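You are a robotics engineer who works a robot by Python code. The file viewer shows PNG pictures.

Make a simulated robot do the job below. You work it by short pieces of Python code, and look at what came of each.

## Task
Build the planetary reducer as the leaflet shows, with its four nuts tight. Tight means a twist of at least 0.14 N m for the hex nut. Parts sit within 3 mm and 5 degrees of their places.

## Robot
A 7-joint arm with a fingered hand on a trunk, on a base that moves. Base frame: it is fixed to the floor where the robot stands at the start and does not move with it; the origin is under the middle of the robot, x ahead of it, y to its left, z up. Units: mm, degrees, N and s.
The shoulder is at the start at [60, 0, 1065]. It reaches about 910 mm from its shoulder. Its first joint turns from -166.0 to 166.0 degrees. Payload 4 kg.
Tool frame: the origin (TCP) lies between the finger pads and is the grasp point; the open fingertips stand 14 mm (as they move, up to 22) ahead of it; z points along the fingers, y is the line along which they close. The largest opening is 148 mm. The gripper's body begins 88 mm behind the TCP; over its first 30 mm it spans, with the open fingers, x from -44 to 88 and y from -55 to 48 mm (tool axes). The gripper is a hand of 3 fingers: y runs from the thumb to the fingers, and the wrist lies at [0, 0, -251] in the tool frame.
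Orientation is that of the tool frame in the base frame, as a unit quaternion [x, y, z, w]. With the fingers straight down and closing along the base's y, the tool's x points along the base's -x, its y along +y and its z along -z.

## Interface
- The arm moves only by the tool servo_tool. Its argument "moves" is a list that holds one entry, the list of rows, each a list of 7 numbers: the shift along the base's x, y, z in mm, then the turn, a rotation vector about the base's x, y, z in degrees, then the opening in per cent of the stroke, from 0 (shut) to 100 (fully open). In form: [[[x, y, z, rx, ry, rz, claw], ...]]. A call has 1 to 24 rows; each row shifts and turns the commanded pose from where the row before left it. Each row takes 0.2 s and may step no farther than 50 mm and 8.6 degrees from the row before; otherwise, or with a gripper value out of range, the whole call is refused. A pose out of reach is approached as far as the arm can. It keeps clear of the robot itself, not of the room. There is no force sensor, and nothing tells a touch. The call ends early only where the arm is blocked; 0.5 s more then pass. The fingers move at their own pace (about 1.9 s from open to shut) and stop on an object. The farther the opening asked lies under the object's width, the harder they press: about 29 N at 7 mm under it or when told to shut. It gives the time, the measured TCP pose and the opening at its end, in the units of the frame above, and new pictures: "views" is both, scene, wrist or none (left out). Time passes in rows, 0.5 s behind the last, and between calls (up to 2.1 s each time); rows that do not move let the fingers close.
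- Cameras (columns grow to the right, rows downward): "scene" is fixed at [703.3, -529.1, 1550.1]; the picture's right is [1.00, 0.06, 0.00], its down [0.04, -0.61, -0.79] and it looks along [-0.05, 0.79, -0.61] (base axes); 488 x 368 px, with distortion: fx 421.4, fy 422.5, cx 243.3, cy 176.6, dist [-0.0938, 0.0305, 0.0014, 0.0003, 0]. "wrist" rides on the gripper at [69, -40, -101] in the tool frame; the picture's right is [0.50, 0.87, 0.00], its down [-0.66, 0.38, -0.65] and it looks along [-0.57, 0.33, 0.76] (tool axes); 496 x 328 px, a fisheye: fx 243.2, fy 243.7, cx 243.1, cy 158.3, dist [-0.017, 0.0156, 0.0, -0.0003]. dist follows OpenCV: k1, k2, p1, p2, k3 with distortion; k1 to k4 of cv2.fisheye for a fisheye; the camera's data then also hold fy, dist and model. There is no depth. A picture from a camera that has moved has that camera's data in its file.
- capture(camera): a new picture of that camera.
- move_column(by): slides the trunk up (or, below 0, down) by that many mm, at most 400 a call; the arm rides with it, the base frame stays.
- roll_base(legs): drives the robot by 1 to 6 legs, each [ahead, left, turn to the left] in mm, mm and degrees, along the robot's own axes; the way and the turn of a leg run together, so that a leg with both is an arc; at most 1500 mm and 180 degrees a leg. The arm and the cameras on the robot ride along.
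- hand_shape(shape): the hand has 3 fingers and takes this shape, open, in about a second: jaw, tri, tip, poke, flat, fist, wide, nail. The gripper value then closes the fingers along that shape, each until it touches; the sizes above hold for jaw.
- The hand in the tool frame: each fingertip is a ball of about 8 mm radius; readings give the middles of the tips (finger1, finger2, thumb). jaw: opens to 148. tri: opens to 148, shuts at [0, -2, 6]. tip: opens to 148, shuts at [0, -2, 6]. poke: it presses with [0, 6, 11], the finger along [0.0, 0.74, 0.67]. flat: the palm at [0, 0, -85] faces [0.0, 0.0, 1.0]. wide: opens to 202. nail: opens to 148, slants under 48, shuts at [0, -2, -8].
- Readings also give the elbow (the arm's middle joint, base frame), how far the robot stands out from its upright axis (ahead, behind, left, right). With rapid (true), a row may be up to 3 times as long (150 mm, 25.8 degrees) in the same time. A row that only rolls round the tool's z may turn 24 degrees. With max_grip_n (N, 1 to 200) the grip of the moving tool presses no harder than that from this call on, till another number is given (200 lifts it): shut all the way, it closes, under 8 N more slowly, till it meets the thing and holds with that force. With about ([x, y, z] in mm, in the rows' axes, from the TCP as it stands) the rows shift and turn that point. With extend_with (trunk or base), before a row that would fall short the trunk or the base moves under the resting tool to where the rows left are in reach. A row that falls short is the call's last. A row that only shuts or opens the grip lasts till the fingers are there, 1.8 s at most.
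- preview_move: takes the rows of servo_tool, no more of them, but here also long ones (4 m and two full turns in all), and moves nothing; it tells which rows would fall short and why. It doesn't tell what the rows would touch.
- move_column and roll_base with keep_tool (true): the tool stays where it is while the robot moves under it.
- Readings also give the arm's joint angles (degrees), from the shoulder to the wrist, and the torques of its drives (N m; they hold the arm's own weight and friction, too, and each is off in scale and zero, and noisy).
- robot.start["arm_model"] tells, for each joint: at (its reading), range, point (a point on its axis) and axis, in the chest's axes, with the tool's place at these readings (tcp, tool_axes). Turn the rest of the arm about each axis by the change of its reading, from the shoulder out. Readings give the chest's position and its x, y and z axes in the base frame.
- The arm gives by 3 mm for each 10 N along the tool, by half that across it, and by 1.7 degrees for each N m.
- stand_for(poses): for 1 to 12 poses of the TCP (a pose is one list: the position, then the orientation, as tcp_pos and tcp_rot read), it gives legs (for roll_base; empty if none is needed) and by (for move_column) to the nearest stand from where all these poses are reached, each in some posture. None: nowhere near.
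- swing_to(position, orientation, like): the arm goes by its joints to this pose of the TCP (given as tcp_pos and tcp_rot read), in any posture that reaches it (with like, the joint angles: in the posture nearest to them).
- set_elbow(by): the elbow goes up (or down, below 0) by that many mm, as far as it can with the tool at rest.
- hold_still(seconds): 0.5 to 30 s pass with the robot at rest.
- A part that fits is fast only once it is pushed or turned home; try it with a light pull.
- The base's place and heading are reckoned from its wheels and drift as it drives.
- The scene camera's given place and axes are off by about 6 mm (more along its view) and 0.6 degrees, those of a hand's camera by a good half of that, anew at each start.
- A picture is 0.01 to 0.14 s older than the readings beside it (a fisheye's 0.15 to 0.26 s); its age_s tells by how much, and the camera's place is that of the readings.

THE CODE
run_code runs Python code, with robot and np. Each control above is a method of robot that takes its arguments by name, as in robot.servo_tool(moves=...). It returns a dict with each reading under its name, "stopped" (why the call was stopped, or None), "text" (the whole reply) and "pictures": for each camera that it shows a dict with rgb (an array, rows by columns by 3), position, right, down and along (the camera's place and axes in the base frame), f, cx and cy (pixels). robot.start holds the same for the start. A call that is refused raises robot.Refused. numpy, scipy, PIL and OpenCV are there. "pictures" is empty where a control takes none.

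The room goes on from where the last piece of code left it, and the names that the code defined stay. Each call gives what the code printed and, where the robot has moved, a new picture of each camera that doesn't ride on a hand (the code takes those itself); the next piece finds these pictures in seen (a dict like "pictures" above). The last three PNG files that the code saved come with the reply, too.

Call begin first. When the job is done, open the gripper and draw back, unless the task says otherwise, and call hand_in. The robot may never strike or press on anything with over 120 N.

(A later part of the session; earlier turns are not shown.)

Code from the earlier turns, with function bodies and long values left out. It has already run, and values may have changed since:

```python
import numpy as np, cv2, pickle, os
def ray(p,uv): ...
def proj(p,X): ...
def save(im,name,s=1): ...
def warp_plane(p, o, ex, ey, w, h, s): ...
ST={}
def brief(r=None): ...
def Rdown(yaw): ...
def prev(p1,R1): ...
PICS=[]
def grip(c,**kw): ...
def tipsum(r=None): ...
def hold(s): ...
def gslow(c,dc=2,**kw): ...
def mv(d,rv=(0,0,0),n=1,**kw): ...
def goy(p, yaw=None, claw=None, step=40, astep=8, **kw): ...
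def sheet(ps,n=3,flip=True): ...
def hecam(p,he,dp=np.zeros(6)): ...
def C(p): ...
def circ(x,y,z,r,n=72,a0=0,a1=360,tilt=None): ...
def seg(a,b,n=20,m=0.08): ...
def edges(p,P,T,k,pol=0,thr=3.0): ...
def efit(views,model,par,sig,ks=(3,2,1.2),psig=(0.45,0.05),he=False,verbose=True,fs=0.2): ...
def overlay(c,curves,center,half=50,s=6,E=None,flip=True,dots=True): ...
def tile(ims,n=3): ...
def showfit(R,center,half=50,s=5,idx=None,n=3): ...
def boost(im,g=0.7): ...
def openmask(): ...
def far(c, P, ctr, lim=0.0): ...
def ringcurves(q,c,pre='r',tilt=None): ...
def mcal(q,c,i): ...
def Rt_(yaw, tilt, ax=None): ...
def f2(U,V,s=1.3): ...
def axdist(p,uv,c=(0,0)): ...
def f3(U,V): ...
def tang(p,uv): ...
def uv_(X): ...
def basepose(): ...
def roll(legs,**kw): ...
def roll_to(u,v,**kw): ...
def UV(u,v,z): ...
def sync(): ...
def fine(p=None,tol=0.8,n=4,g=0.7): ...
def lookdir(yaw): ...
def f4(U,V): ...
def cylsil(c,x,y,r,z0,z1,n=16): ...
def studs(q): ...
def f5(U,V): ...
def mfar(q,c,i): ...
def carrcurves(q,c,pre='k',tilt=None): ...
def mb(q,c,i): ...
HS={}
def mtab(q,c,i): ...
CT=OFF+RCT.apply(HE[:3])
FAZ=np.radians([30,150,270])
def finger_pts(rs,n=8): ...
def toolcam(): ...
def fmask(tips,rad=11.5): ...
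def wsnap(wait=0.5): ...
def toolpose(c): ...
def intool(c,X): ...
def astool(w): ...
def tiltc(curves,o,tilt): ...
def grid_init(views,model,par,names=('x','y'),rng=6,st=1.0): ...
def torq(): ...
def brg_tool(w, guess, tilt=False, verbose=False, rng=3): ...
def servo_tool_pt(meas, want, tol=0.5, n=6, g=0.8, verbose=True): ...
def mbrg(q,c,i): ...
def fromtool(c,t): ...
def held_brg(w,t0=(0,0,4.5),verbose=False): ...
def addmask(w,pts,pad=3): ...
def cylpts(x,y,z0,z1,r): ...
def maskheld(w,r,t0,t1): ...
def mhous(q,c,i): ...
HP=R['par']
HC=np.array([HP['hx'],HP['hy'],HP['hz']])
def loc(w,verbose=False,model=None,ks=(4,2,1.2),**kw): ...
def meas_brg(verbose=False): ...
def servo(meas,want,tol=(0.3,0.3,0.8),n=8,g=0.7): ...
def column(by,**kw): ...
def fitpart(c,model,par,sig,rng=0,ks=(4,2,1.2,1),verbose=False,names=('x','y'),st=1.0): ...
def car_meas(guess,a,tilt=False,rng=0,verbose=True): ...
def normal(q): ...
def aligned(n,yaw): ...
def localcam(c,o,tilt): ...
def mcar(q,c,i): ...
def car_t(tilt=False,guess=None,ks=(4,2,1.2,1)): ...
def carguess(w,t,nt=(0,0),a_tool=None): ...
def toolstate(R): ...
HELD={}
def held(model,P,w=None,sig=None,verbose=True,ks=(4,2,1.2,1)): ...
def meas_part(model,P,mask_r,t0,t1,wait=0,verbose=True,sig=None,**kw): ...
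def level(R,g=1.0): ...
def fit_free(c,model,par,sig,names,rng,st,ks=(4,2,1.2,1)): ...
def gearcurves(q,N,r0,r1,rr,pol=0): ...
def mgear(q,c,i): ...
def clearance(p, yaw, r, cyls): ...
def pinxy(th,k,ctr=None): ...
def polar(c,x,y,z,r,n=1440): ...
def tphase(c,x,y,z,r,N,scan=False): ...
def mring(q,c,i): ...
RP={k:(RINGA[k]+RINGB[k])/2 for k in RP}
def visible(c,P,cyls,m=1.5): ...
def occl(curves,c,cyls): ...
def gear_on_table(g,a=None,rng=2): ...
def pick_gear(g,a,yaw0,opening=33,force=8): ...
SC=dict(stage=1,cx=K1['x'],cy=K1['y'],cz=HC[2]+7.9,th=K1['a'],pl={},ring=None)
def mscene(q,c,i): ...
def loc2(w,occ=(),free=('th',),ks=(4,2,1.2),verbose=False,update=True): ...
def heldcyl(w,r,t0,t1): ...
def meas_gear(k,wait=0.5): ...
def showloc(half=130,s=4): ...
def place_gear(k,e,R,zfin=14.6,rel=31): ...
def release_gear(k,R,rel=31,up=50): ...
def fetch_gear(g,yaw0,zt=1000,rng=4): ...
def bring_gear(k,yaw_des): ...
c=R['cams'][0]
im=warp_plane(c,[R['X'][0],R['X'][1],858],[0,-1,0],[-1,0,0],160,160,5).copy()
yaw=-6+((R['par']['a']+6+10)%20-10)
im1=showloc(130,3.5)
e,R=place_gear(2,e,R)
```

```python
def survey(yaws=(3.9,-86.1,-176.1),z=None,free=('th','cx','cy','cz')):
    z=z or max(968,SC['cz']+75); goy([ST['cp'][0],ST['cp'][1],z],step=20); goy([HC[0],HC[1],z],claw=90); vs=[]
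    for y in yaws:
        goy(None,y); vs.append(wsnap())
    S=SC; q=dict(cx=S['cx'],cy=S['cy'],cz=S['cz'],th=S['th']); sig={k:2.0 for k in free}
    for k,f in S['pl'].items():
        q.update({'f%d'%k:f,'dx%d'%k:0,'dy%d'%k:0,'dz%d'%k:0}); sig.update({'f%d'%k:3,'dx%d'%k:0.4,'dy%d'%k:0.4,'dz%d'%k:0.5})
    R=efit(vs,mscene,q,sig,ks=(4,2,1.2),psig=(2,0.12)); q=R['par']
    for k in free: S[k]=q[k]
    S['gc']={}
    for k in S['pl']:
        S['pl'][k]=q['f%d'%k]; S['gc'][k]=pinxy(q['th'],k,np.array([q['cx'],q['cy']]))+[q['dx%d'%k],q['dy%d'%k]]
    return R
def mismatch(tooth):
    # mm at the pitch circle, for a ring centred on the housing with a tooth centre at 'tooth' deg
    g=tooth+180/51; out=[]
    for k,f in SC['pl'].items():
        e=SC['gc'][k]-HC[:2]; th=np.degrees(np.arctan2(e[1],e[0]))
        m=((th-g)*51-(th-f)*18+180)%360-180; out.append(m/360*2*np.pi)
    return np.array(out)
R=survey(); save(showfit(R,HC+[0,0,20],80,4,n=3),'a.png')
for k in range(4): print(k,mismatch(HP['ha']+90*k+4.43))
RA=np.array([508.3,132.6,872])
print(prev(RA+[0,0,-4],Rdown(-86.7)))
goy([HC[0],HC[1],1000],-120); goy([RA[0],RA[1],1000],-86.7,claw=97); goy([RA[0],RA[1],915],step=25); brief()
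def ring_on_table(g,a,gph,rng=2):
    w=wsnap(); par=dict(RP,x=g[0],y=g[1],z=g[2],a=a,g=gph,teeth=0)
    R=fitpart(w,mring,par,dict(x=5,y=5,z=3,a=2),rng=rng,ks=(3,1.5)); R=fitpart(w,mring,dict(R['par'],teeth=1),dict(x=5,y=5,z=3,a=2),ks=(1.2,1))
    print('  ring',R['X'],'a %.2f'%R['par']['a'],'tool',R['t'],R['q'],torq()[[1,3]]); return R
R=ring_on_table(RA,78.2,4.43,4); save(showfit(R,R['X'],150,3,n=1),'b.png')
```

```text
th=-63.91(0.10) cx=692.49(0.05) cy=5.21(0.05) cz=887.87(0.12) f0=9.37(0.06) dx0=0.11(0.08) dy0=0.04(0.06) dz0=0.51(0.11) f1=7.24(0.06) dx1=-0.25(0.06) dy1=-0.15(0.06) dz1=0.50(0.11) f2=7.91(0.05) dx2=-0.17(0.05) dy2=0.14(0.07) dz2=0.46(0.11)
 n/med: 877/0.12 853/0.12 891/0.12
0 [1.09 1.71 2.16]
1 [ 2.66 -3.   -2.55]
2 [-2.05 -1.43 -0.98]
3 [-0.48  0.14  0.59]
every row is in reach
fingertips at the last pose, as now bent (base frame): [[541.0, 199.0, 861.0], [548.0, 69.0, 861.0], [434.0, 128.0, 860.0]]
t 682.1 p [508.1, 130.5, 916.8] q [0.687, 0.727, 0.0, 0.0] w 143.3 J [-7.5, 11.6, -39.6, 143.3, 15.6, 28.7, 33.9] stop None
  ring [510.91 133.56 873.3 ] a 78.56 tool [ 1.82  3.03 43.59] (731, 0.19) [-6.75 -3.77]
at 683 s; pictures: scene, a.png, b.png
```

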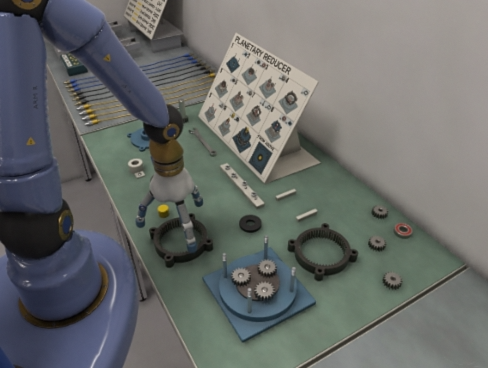

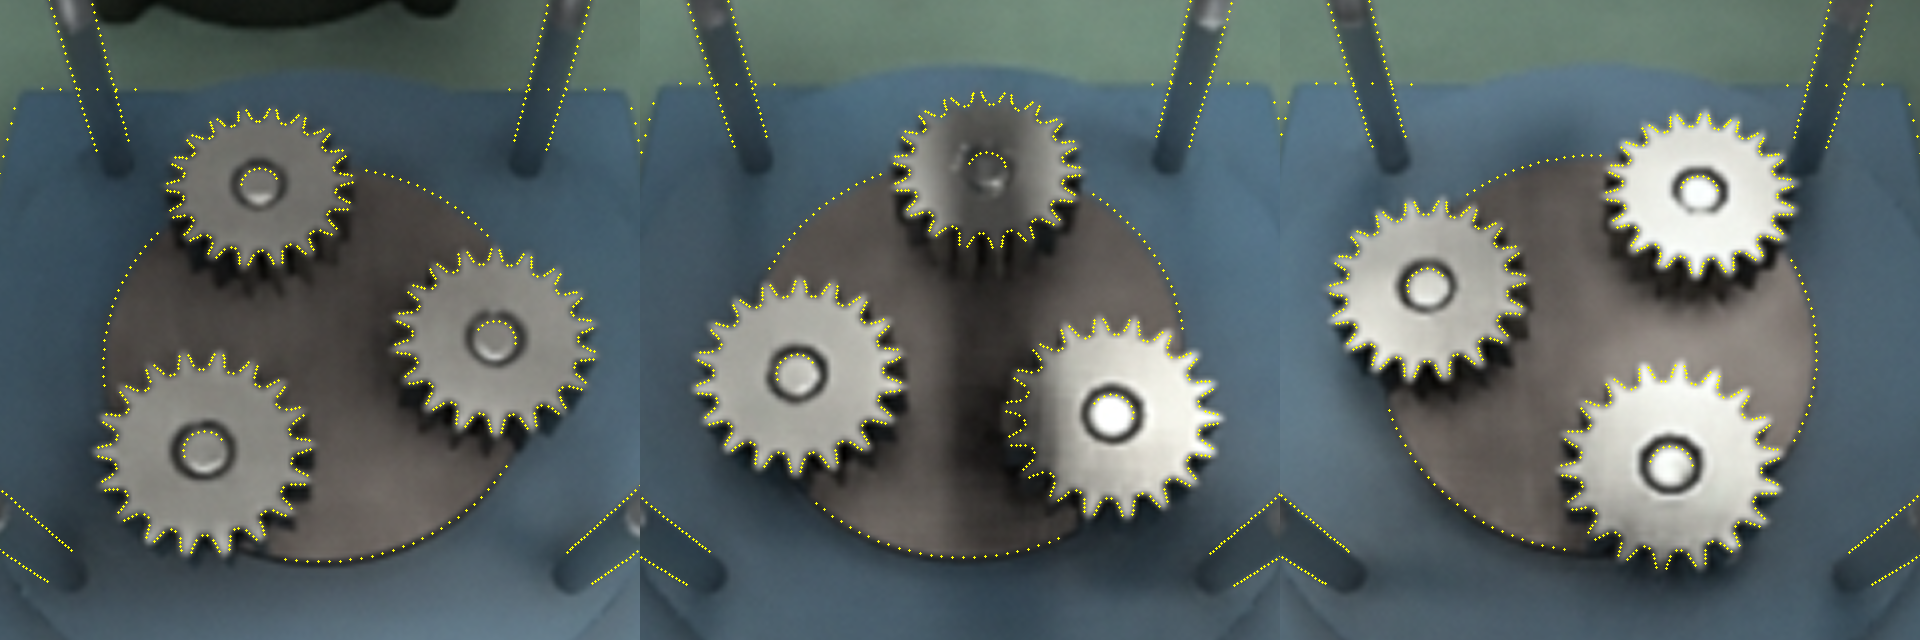

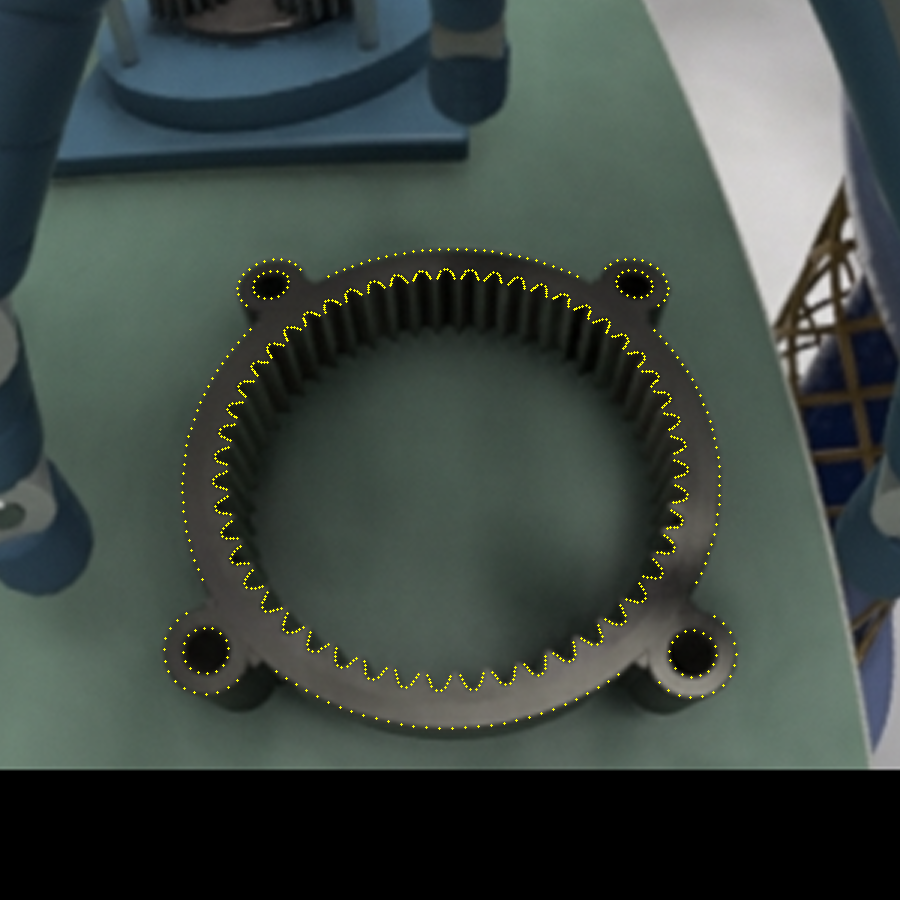

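```python
def pick_ring(R,yaw0,gph):
    a=R['par']['a']; g=R['X']; yaw=yaw0+((a+15-yaw0+15)%30-15)
    goy(ST['cp']+ST['cR'].apply(R['t']-[0,0,18]),yaw,step=10)
    R=ring_on_table(g,a,gph); mv(ST['cR'].apply(R['t']-[0,0,-3]),n=4)
    gslow(90,2)
    servo_tool_pt(lambda:ring_on_table(g,a,gph)['t'],[0,0,-4.8],tol=np.array([1.0,1.0,0.9]),n=3,verbose=False)
    gslow(82,1.5,max_grip_n=22); print(tipsum()); gslow(75,1.4); print(tipsum())
    R=ring_on_table(g,a,gph); HELD['s']=toolstate(R); HELD['P']=dict(RP,g=gph,teeth=1)
    mv([0,0,8],n=3); R=held(mring,HELD['P'],ks=(2,1.2,1)); return R
R=pick_ring(R,-86.4,4.43); hold(1.5); R=held(mring,HELD['P'],ks=(2,1.2,1))
save(showfit(R,R['X'],190,2.6,n=1),'a.png')
```

```text
ring [511.02 134.06 871.97] a 78.54 tool [ 0.1   0.19 16.65] (727, 0.26) [-7.94 -3.35]
  ring [511.74 134.23 872.81] a 78.50 tool [-0.    1.12 -2.76] (643, 0.24) [-8.32 -2.86]
  ring [512.09 133.73 872.39] a 78.55 tool [ 0.03  0.06 -4.  ] (652, 0.22) [-8.75 -2.79]
w 120.6 r [66.8 67.5 67. ] z [7.  6.9 5.4]
w 118.0 r [65.4 66.1 66.4] z [6.8 6.7 7. ]
  ring [512.17 133.59 872.42] a 78.56 tool [ 0.13  0.05 -4.07] (618, 0.23) [-8.7  -3.07]
held [ 0.99 -0.72 -5.39] n [-0.83  1.12] a 14.8 (144, 0.41) w 111.1 r [64.1 63.2 64.6] z [5.5 6.3 6.4] [-9.6 -3.8]
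held [ 0.94 -0.64 -4.29] n [-0.73  1.01] a 14.7 (146, 0.44) w 111.3 r [64.1 63.2 64.7] z [5.5 6.3 5.9] [-9.02 -3.12]
at 696 s; pictures: scene, a.png
```

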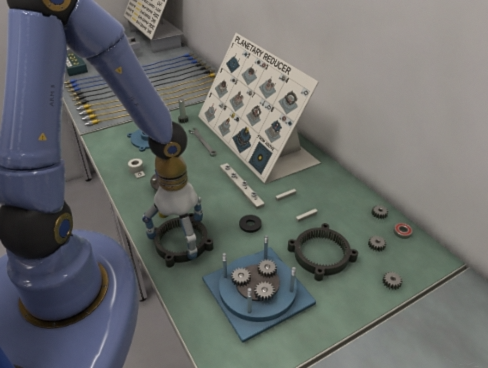

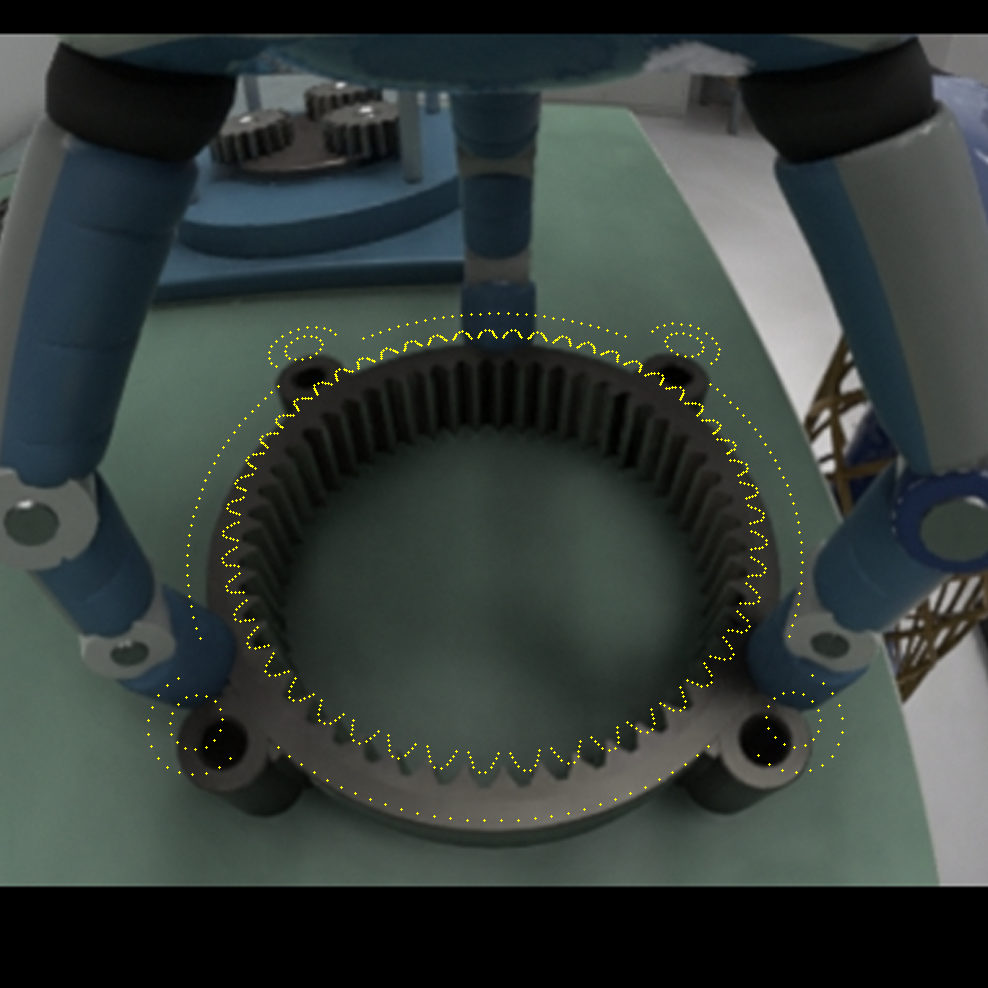

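```python
w=PICS[-1]
par=grid_init([w],mring,dict(RP,x=512,y=133.6,z=872.4,a=78.5,g=4.43,teeth=0),names=('x','y','z'),rng=3,st=1.5)
R=fitpart(w,mring,par,dict(x=5,y=5,z=3,a=2,tx=3,ty=3) if 'tx' in par else dict(x=5,y=5,z=3,a=2),ks=(4,2,1.2),verbose=True); print(R['t'],ST['p'],ST['cp'])
print(ST['r']['text'])
save(sheet([PICS[-4],PICS[-3],PICS[-2],PICS[-1]],2),'a.png',2)
```

```text
x=511.82(0.04) y=133.59(0.04) z=872.64(0.05) a=78.83(0.05)
 n/med: 184/0.19
[ 0.63 -0.34  6.92] [512.3 132.1 879.5] [512.3  134.76 876.13]
clock: 696.2
tcp_pos: [512.3, 132.1, 879.5]
tcp_rot: [0.687, 0.727, 0.001, -0.001]
gripper_width: 111.3
shape: tri
fingertips: [[55.5, 32.1, 5.5], [-55.0, 31.1, 6.3], [0.1, -64.7, 5.9]]
joint angles: [1.1, 19.2, -31.3, 143.6, 27.2, 22.0, 22.6]
joint torques: [0.85, -9.02, -1.02, -3.12, 0.08, 0.03, -0.05]
elbow: [381.3, 50.3, 1413.8]
trunk travel left (down, up): [-545.0, 45.0]
robot x, y, heading: [336.7, -144.4, 82.2]
stands out: [384.0, 329.0, 341.0, 282.0]
chest position: [335.2, -144.1, 1109.8]
chest axes: [[0.1325, 0.9912, -0.0001], [-0.9912, 0.1325, 0.0], [0.0, 0.0001, 1.0]]
at 696 s; pictures: a.png
```

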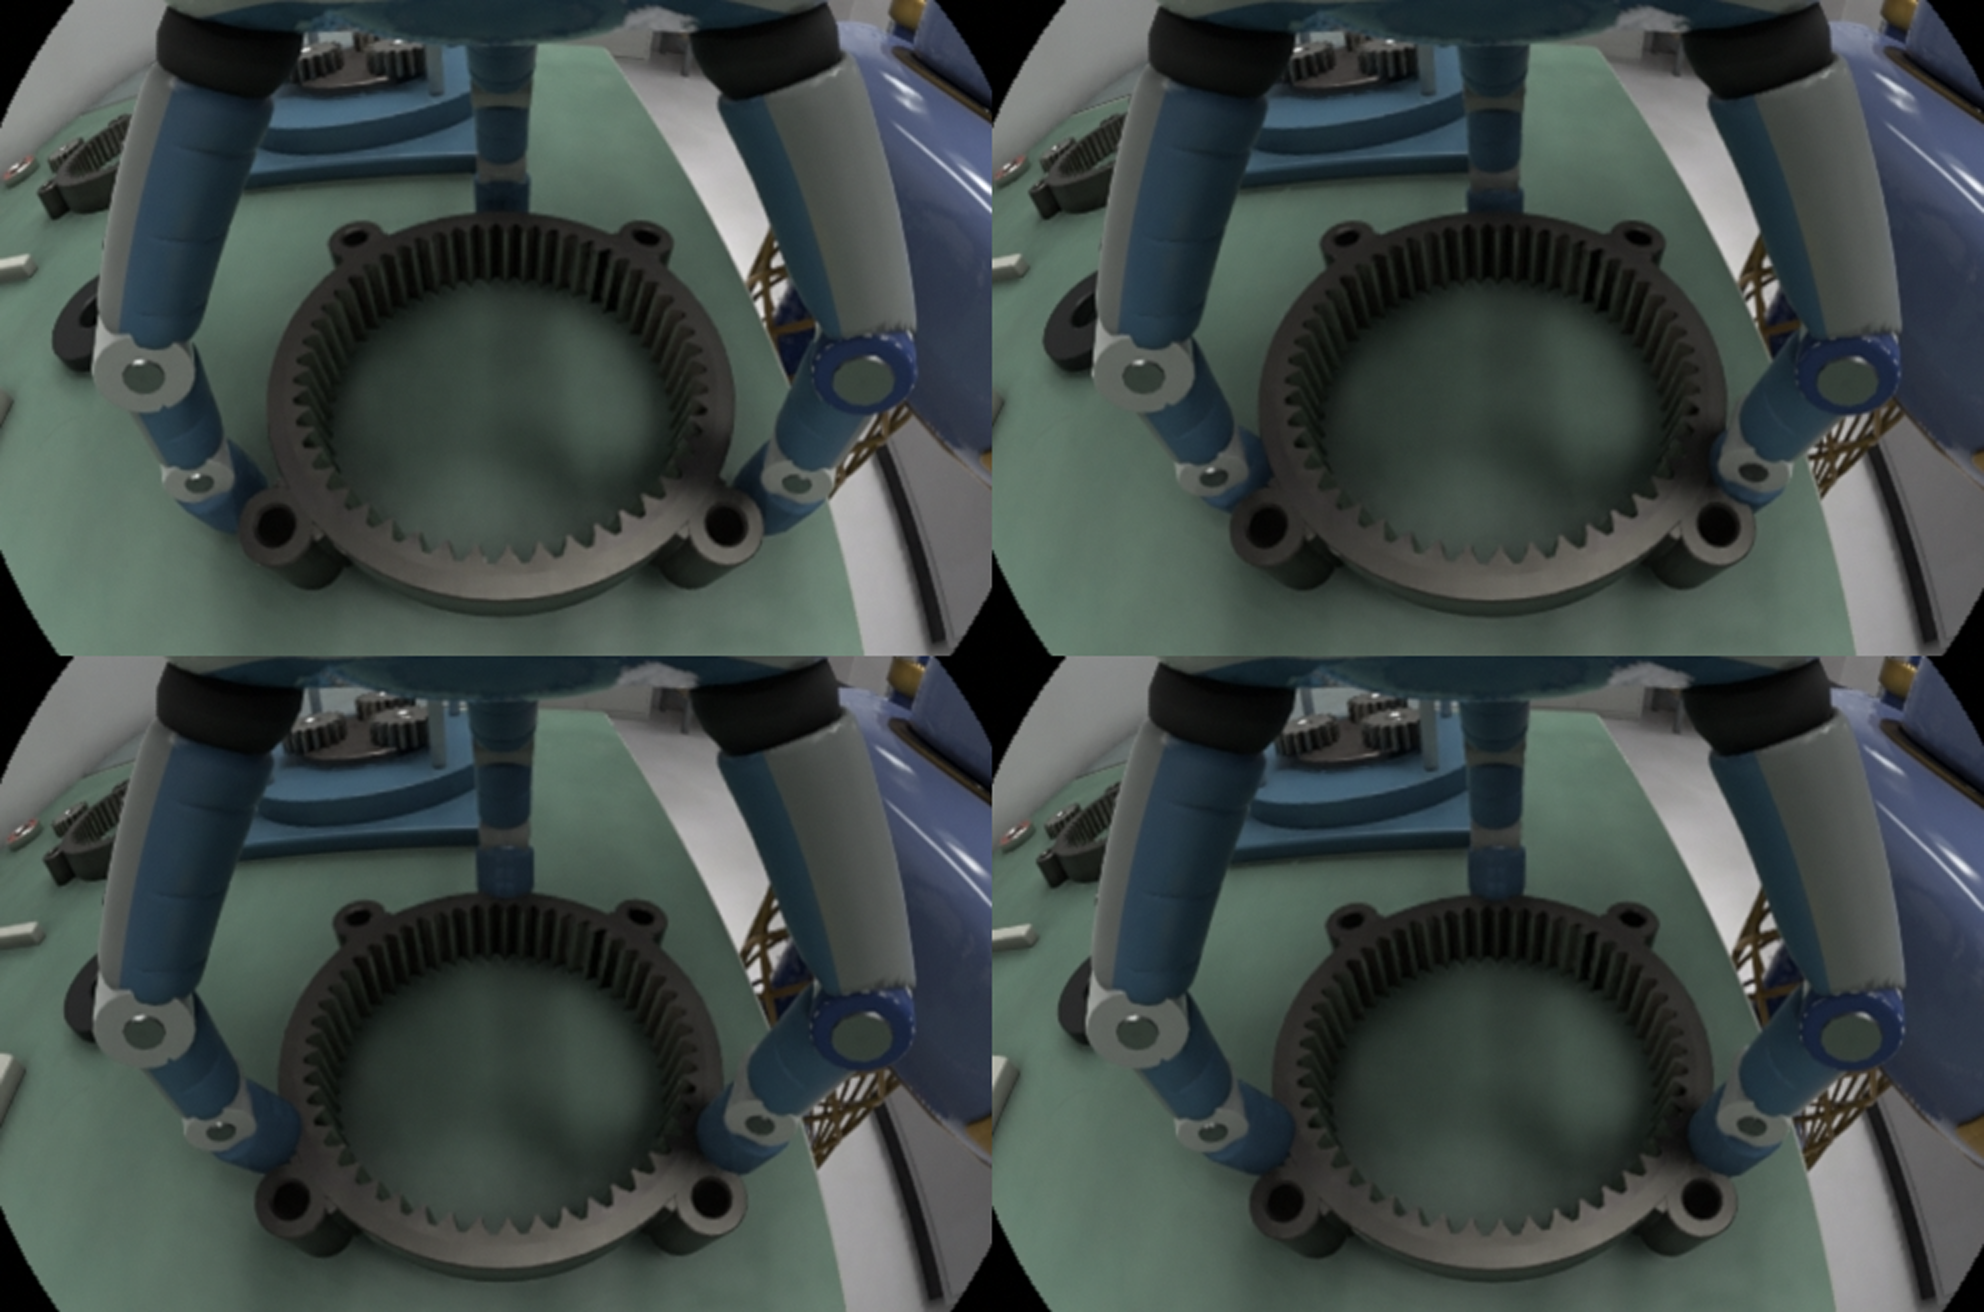

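```python
def fingerview(w,k,s=14):
    c=astool(w); a=FAZ[k]; er=np.array([np.cos(a),np.sin(a),0]); r=np.hypot(*w['tips'][k][:2])
    im=warp_plane(c,er*r+[0,0,0],er,[0,0,1],44,44,s).copy(); m=int(22*s)
    cv2.circle(im,(m,int(m+w['tips'][k][2]*s)),8*s,(255,255,0),1)
    for z in (0,5,10,15): cv2.line(im,(0,m+z*s),(30,m+z*s),(255,255,0),1)
    return im
save(tile([boost(fingerview(w,k,11)) for k in (0,2) for w in (HS[100][1],HS[82][1],HS[30][1],PICS[-1])],4),'a.png')
c=toolcam()
for v in (214,216,218):
    d=ray(c,(244,v))[0]; er=np.array([np.cos(FAZ[1]),np.sin(FAZ[1]),0]); q=er*82+[0,0,6]-CT; print(v,np.linalg.norm(q-(q@d)*d))
im=HS[100][1]['rgb']; print([int(im[v,244].astype(int).sum()) for v in range(210,224)])
```

```text
214 9.991317791373032
216 8.4344724894292
218 6.877385250681166
[314, 317, 316, 317, 316, 303, 254, 181, 155, 145, 142, 138, 136, 135]
at 696 s; pictures: a.png
```

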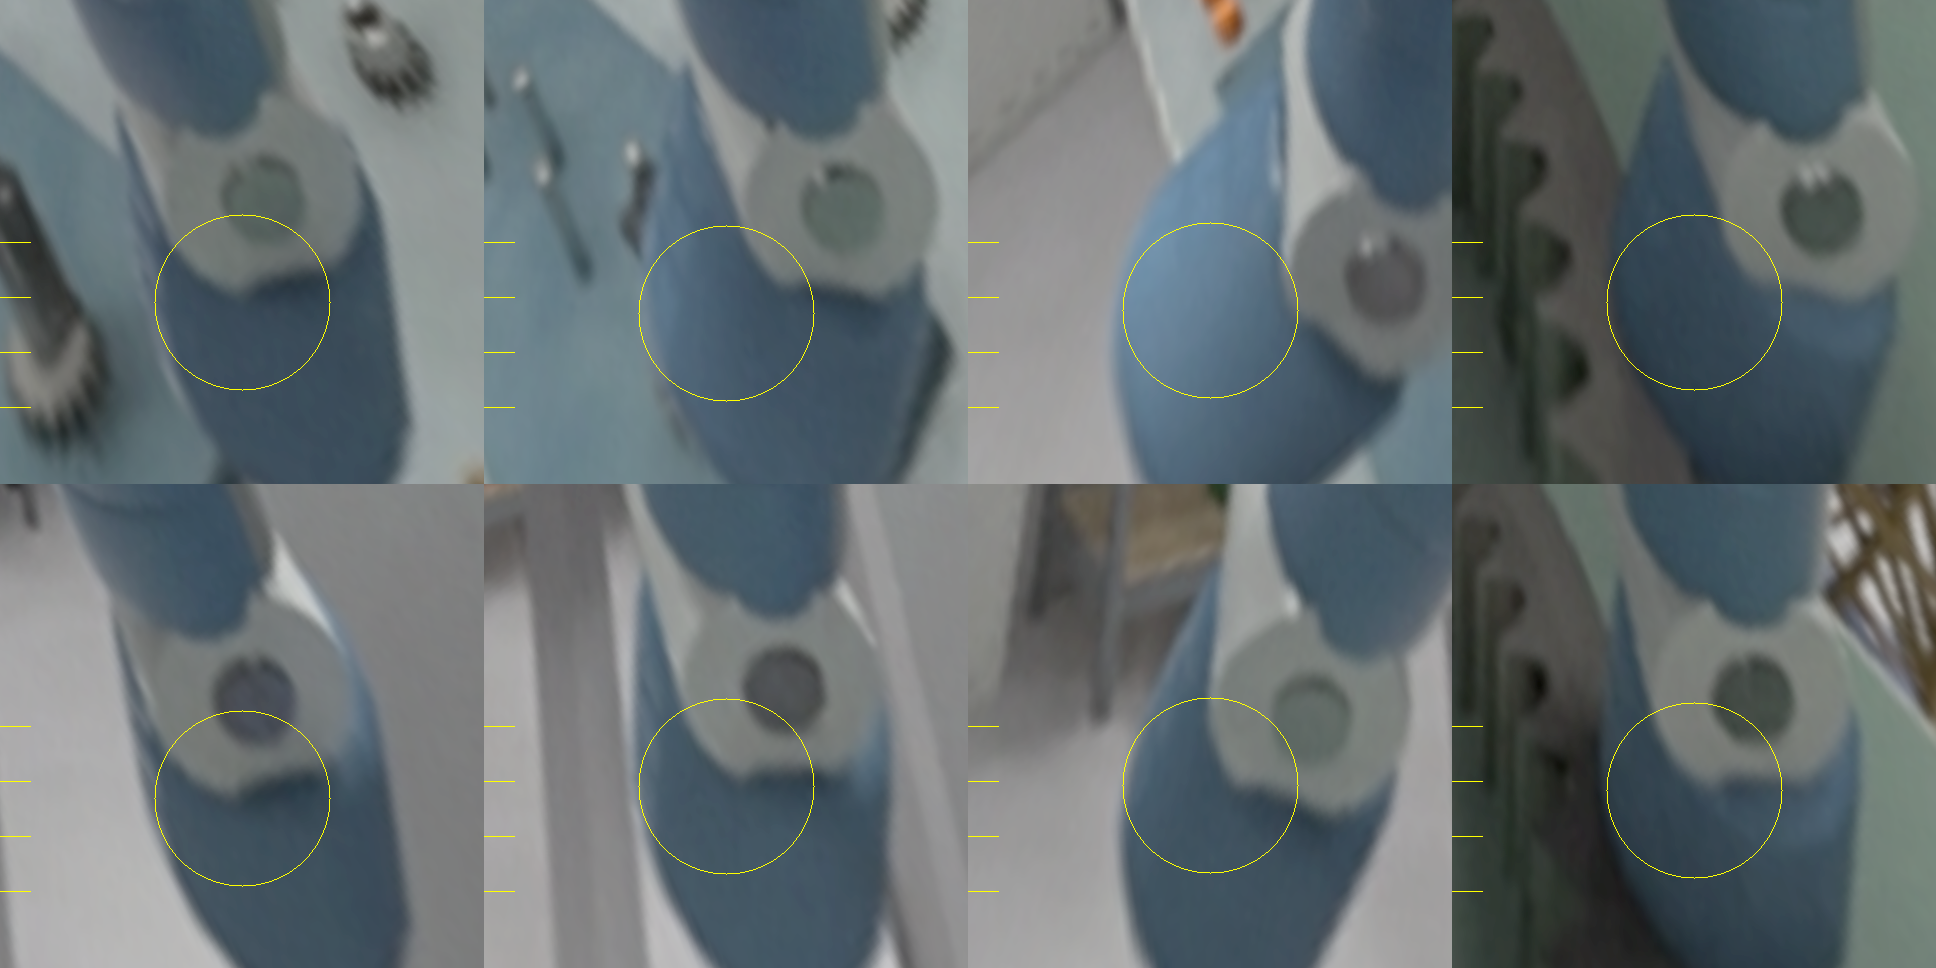

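```python
gslow(92,4); RA=np.array([511.9,133.6,872.6])
mv([0,0,-8],n=3)
servo_tool_pt(lambda:ring_on_table(RA,78.7,4.43)['t'],[0,0,-6.0],tol=np.array([1.0,1.0,0.7]),n=4,verbose=False)
gslow(82,2,max_grip_n=200); print(tipsum())
grip(0); print(tipsum(),ST['r']['clock']); hold(0.5); print(tipsum())
def ring_z(g=RA,rng=6):
    w=wsnap(); par=grid_init([w],mring,dict(RP,x=g[0],y=g[1],z=g[2]+rng-2,a=78.7,g=4.43,teeth=0,tx=0,ty=0),names=('z',),rng=rng,st=1)
    R=fitpart(w,mring,par,dict(x=5,y=5,z=3,a=2,tx=3,ty=3),ks=(4,2,1.2)); print('ring',R['X'],'tilt %.1f %.1f'%(R['par']['tx'],R['par']['ty']),'tool',R['t'],R['q'],tipsum(),torq()[[1,3]],ST['p']-ST['cp']); return R
R=ring_z()
mv([0,0,4],n=3); R=ring_z(); hold(1); R=ring_z()
save(R['cams'][0]['rgb'][::-1,::-1],'a.png',2)
```

```text
ring [511.26 135.22 872.42] a 78.72 tool [ 0.96 -0.27 -3.32] (660, 0.25) [-8.66 -2.9 ]
  ring [511.89 136.03 872.73] a 78.84 tool [ 0.99 -0.22 -5.48] (637, 0.24) [-8.53 -2.91]
w 122.2 r [66.6 66.4 66.8] z [7.3 7.2 7. ]
w 120.0 r [65.6 64.7 65.1] z [6.8 8.3 6.9] 704.3
w 119.9 r [65.6 64.3 65.1] z [6.8 8.  6.9]
ring [512.02 135.56 872.59] tilt 0.1 0.2 tool [ 0.64  0.18 -5.39] (173, 0.12) w 119.9 r [65.6 64.3 65.1] z [6.8 8.  6.9] [-8.72 -2.18] [-0.83 -1.21  0.72]
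ring [509.41 134.74 873.1 ] tilt 0.2 0.3 tool [ 1.04 -0.41 -4.2 ] (175, 0.15) w 115.9 r [63.2 60.9 62.6] z [8.4 7.8 8.4] [-10.41  -4.19] [-2.13 -2.01 -1.08]
ring [509.52 134.96 873.49] tilt 0.2 0.3 tool [ 0.95 -0.28 -4.18] (175, 0.13) w 115.6 r [63.2 61.1 62.6] z [8.4 7.6 8.4] [-10.59  -4.2 ] [-2.13 -1.71 -0.68]
at 708 s; pictures: scene, a.png
```

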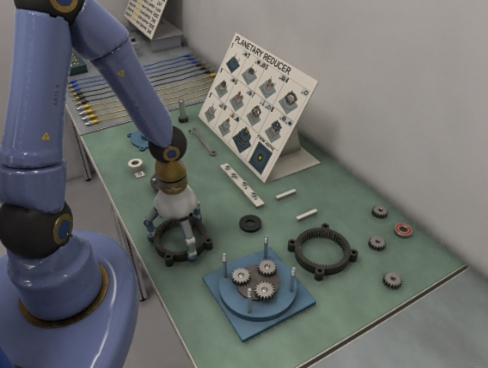

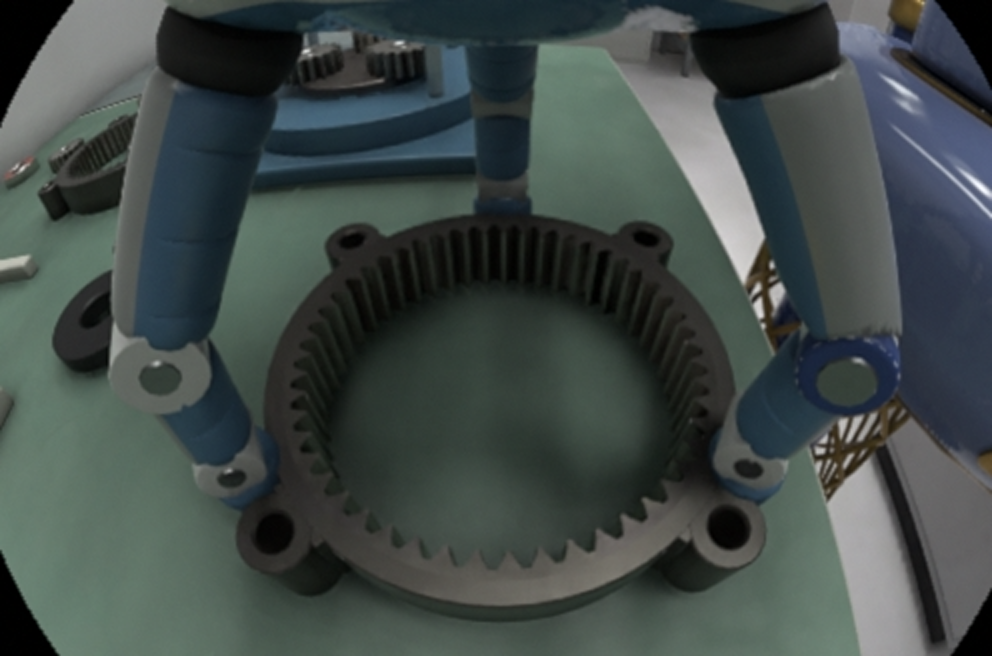

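```python
HELD['s']=toolstate(R); HELD['P']=dict(RP,g=4.43,teeth=1)
mv([0,0,12],n=4); R=held(mring,HELD['P'],ks=(2,1.2,1)); print(R['X'],ST['r']['clock'])
hold(2); R=held(mring,HELD['P'],ks=(2,1.2,1)); print(R['X'],ST['r']['clock'])
save(showfit(R,R['X'],190,2.6,n=1),'a.png')
```

```text
held [ 1.4  -0.24 -4.57] n [-0.2   0.32] a 14.3 (573, 0.22) w 115.6 r [63.2 61.1 62.6] z [8.4 7.6 8.4] [-9.91 -4.66]
[509.94 134.02 888.62] 709.9
held [ 1.39 -0.24 -4.56] n [-0.23  0.31] a 14.3 (571, 0.21) w 115.6 r [63.2 61.1 62.6] z [8.4 7.6 8.4] [-10.03  -4.51]
[509.94 134.01 888.6 ] 712.4
at 712 s; pictures: scene, a.png
```

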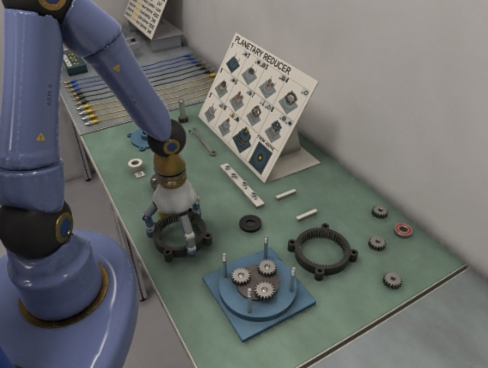

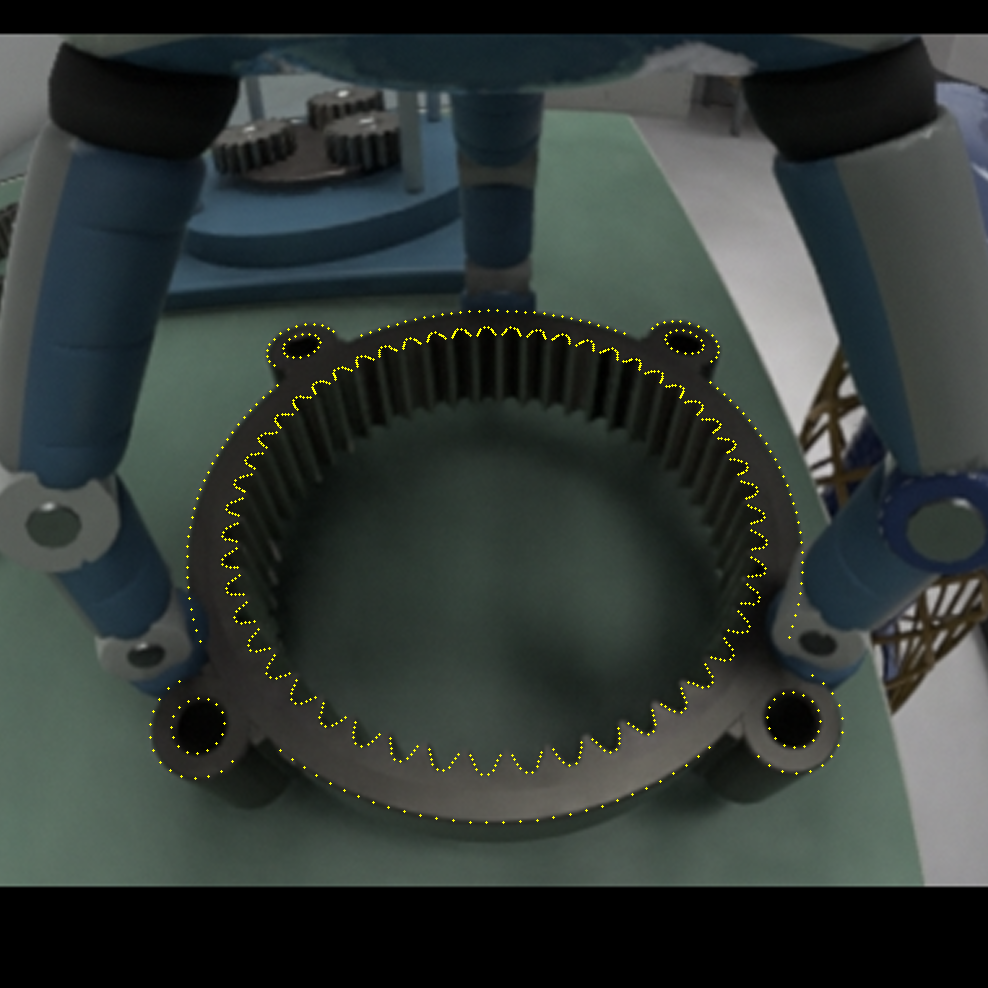

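```python
def ringocc(X,a):
    out=[(X[0]+55*np.cos(t),X[1]+55*np.sin(t),6,X[2]-23,X[2]) for t in np.linspace(0,2*np.pi,44,endpoint=False)]
    return out+[(X[0]+68*np.cos(np.radians(a+90*k)),X[1]+68*np.sin(np.radians(a+90*k)),9,X[2]-23,X[2]) for k in range(4)]
def hullmask(w,cyls):
    c=C(w); m=w['mask'].astype(np.uint8)
    for x,y,r,z0,z1 in cyls:
        h=cv2.convexHull(proj(c,cylpts(x,y,z0,z1,r)).round().astype(np.int32)); cv2.fillConvexPoly(m,h,1); cv2.polylines(m,[h],True,1,5)
    q=dict(w); q['mask']=m>0; return q
def meas_ring(target_a,wait=0.5,verbose=True):
    w=wsnap(wait); g=carguess(w,*HELD['s']); X=np.array([g['x'],g['y'],g['z']])
    wm=hullmask(w,ringocc(X,g['a']))
    if X[2]<HC[2]+HP['hs']-5:   # studs stand out above the lugs
        m=wm['mask'].copy(); m2=hullmask(dict(w,mask=np.zeros_like(m)),[(x,y,5,X[2]+6,HC[2]+HP['hs']+2) for x,y in studs(HP)])['mask']; wm['mask']=(m&~m2)|w['mask']
    S0_=SC['ring']; 
    if X[2]<HC[2]+HP['hs']-5: SC['ring']=dict(z=X[2]+4) if False else S0_
    c=loc2(wm,update=False); c['mask']=w['mask']
    R=held(mring,HELD['P'],w=c,verbose=False,ks=(2,1.2,1)); q=R['par']; e=R['X']-HC; da=(q['a']-target_a+45)%90-45
    if verbose: print('t%.1f ring'%ST['r']['clock'],e,'da %.2f tilt %.1f %.1f'%(da,q['tx'],q['ty']),'tool',R['t'],R['q'],c['nfit'],'T',torq()[[1,3]],'lag',ST['p']-ST['cp'])
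    return e,da,R
goy([ST['cp'][0],ST['cp'][1],1005],step=15); goy([HC[0],HC[1],1005],-176.9,step=15,astep=6); brief()
goy([HC[0],HC[1],975],step=10)
e,da,R=meas_ring(-11.2); print(R['par']['a'])
save(np.hstack([showloc(165,3),showfit(R,R['X'],165,3,n=1)]),'a.png')
```

```text
off by [-0.68 -4.03  1.2 ]
t 718.5 p [692.6, 1.9, 1006.2] q [1.0, 0.027, 0.0, 0.0] w 115.6 J [14.5, 17.2, -61.4, 120.8, 19.2, 52.4, 82.5] stop None
t720.3 ring [  1.01  -2.33 101.48] da -0.09 tilt 0.5 0.1 tool [ 1.33 -0.03 -3.98] (571, 0.19) (625, 0.14) T [-10.15  -7.4 ] lag [ 1.12 -2.73  2.1 ]
-11.28538794513683
at 720 s; pictures: scene, a.png
```

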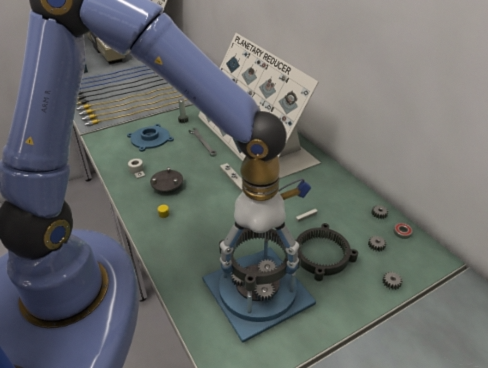

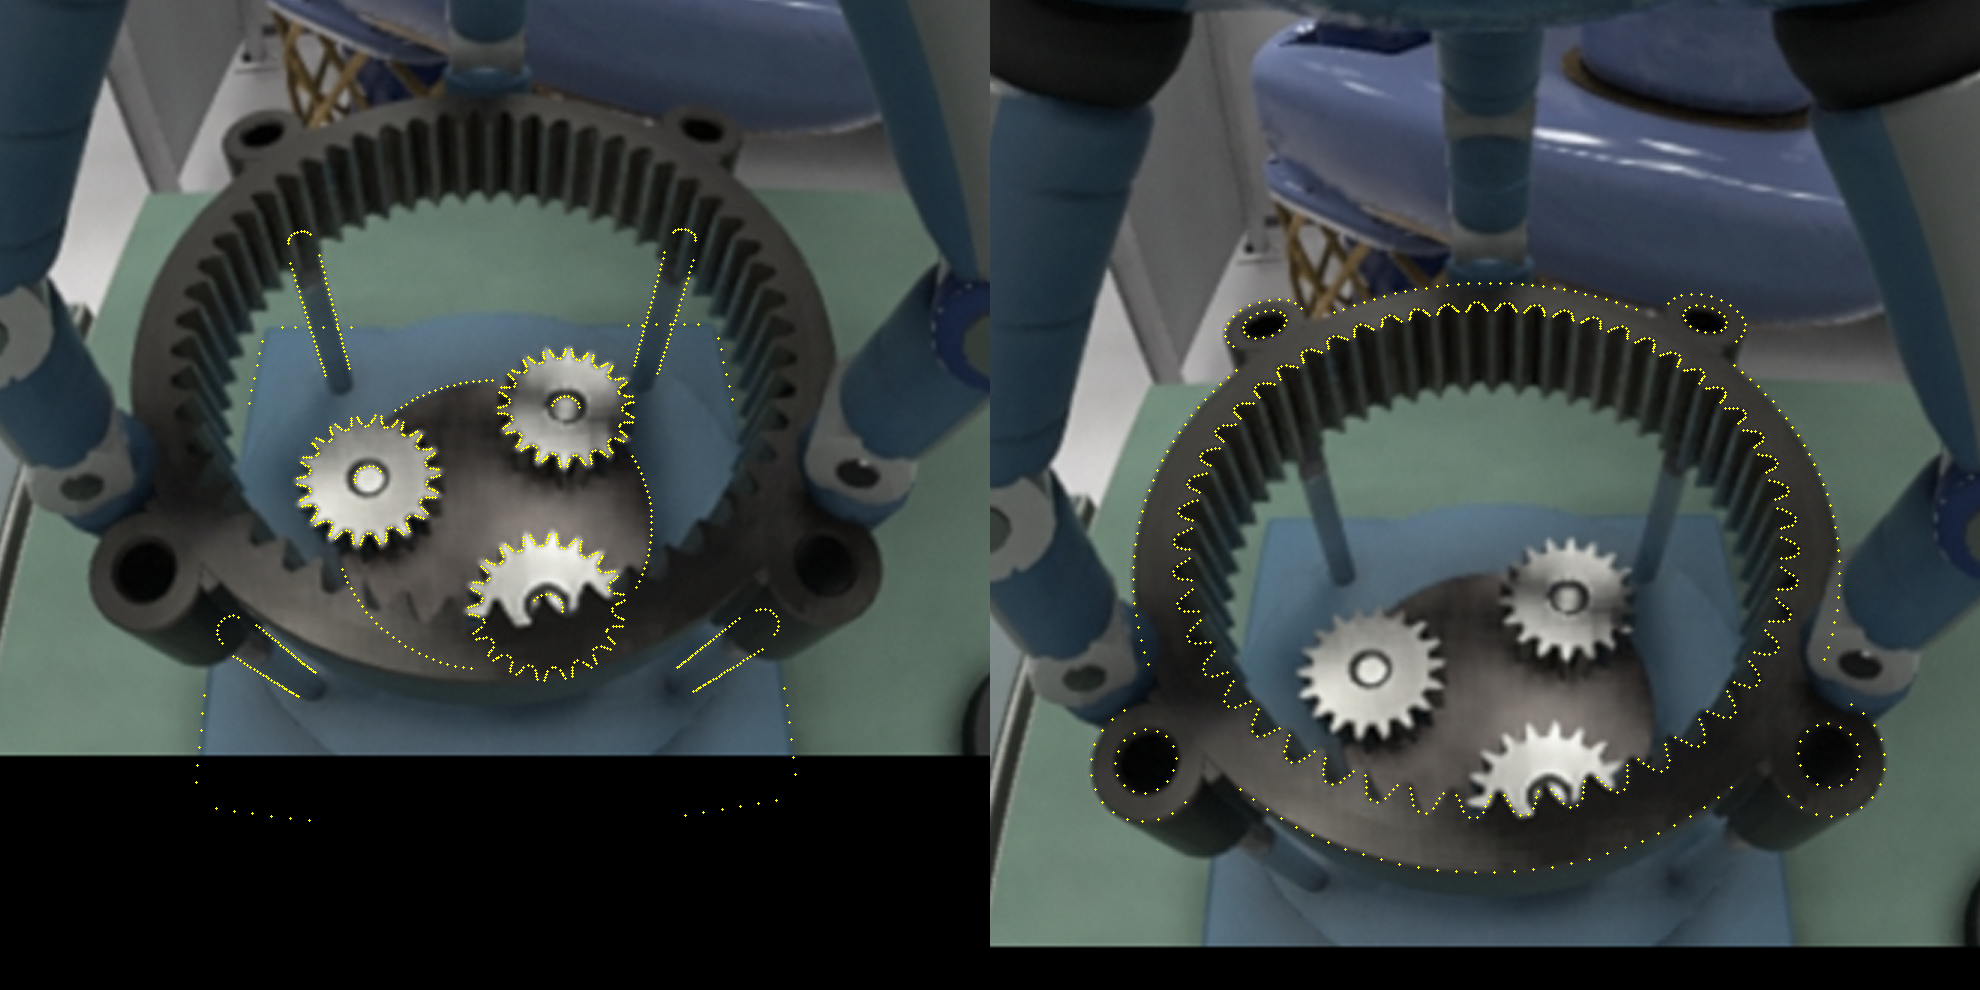

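```python
def ring_down(target_a,e,da,R,zend,dzmax=5,g=0.5,lagmax=3.5):
    lag0=(ST['p']-ST['cp'])[2]
    for i in range(20):
        dz=max(-dzmax,zend-e[2])
        if dz>-0.7: break
        z0=e[2]; mv([-g*e[0],-g*e[1],dz],[0,0,-0.5*da],n=2 if dz>-6 else 3); e,da,R=meas_ring(target_a)
        if (ST['p']-ST['cp'])[2]-lag0>lagmax or R['q'][1]>0.35: print('blocked'); break
    return e,da,R
mv([-e[0],-e[1],94-e[2]],level(R)+[0,0,-da],n=3)
for i in range(5):
    e,da,R=meas_ring(-11.2)
    if np.hypot(e[0],e[1])<0.6 and abs(da)<0.3: break
    mv([-0.5*e[0],-0.5*e[1],0.3*(93-e[2])],[0,0,-0.6*da])
e,da,R=ring_down(-11.2,e,da,R,80,4)
save(np.hstack([showloc(165,3),showfit(R,R['X'],165,3,n=1)]),'a.png')
```

```text
t721.8 ring [-0.07  0.8  93.97] da -0.06 tilt -0.1 0.1 tool [ 1.34 -0.05 -3.98] (576, 0.2) (592, 0.14) T [-10.42  -7.21] lag [-0.37 -1.26  0.58]
t722.6 ring [-0.09  0.91 94.01] da 0.03 tilt -0.1 0.1 tool [ 1.32 -0.11 -3.98] (575, 0.2) (584, 0.13) T [-10.31  -7.26] lag [-0.41 -0.86  0.87]
t723.6 ring [ 0.2   0.13 94.37] da 0.08 tilt -0.1 0.1 tool [ 1.33 -0.11 -3.98] (573, 0.2) (598, 0.14) T [-10.16  -7.24] lag [ 0.15 -0.9   1.57]
t725.0 ring [-0.45  0.33 89.59] da 0.04 tilt -0.1 0.1 tool [ 1.27 -0.07 -3.93] (575, 0.21) (599, 0.14) T [-10.32  -7.07] lag [-1.35 -1.24  1.17]
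t726.4 ring [-0.67 -0.32 85.08] da 0.02 tilt -0.1 0.2 tool [ 1.25 -0.07 -3.86] (571, 0.2) (568, 0.12) T [-10.67  -6.98] lag [-0.08 -1.57  0.27]
t727.8 ring [-0.64 -0.35 80.89] da -0.03 tilt -0.1 0.2 tool [ 1.22 -0.06 -3.82] (568, 0.19) (561, 0.12) T [-10.68  -6.93] lag [-1.51 -1.83  0.57]
t729.2 ring [-0.43 -0.18 79.93] da -0.06 tilt -0.0 0.2 tool [ 1.22 -0.07 -3.84] (577, 0.2) (553, 0.11) T [-10.57  -6.82] lag [-1.43 -0.91 -1.24]
at 729 s; pictures: scene, a.png
```

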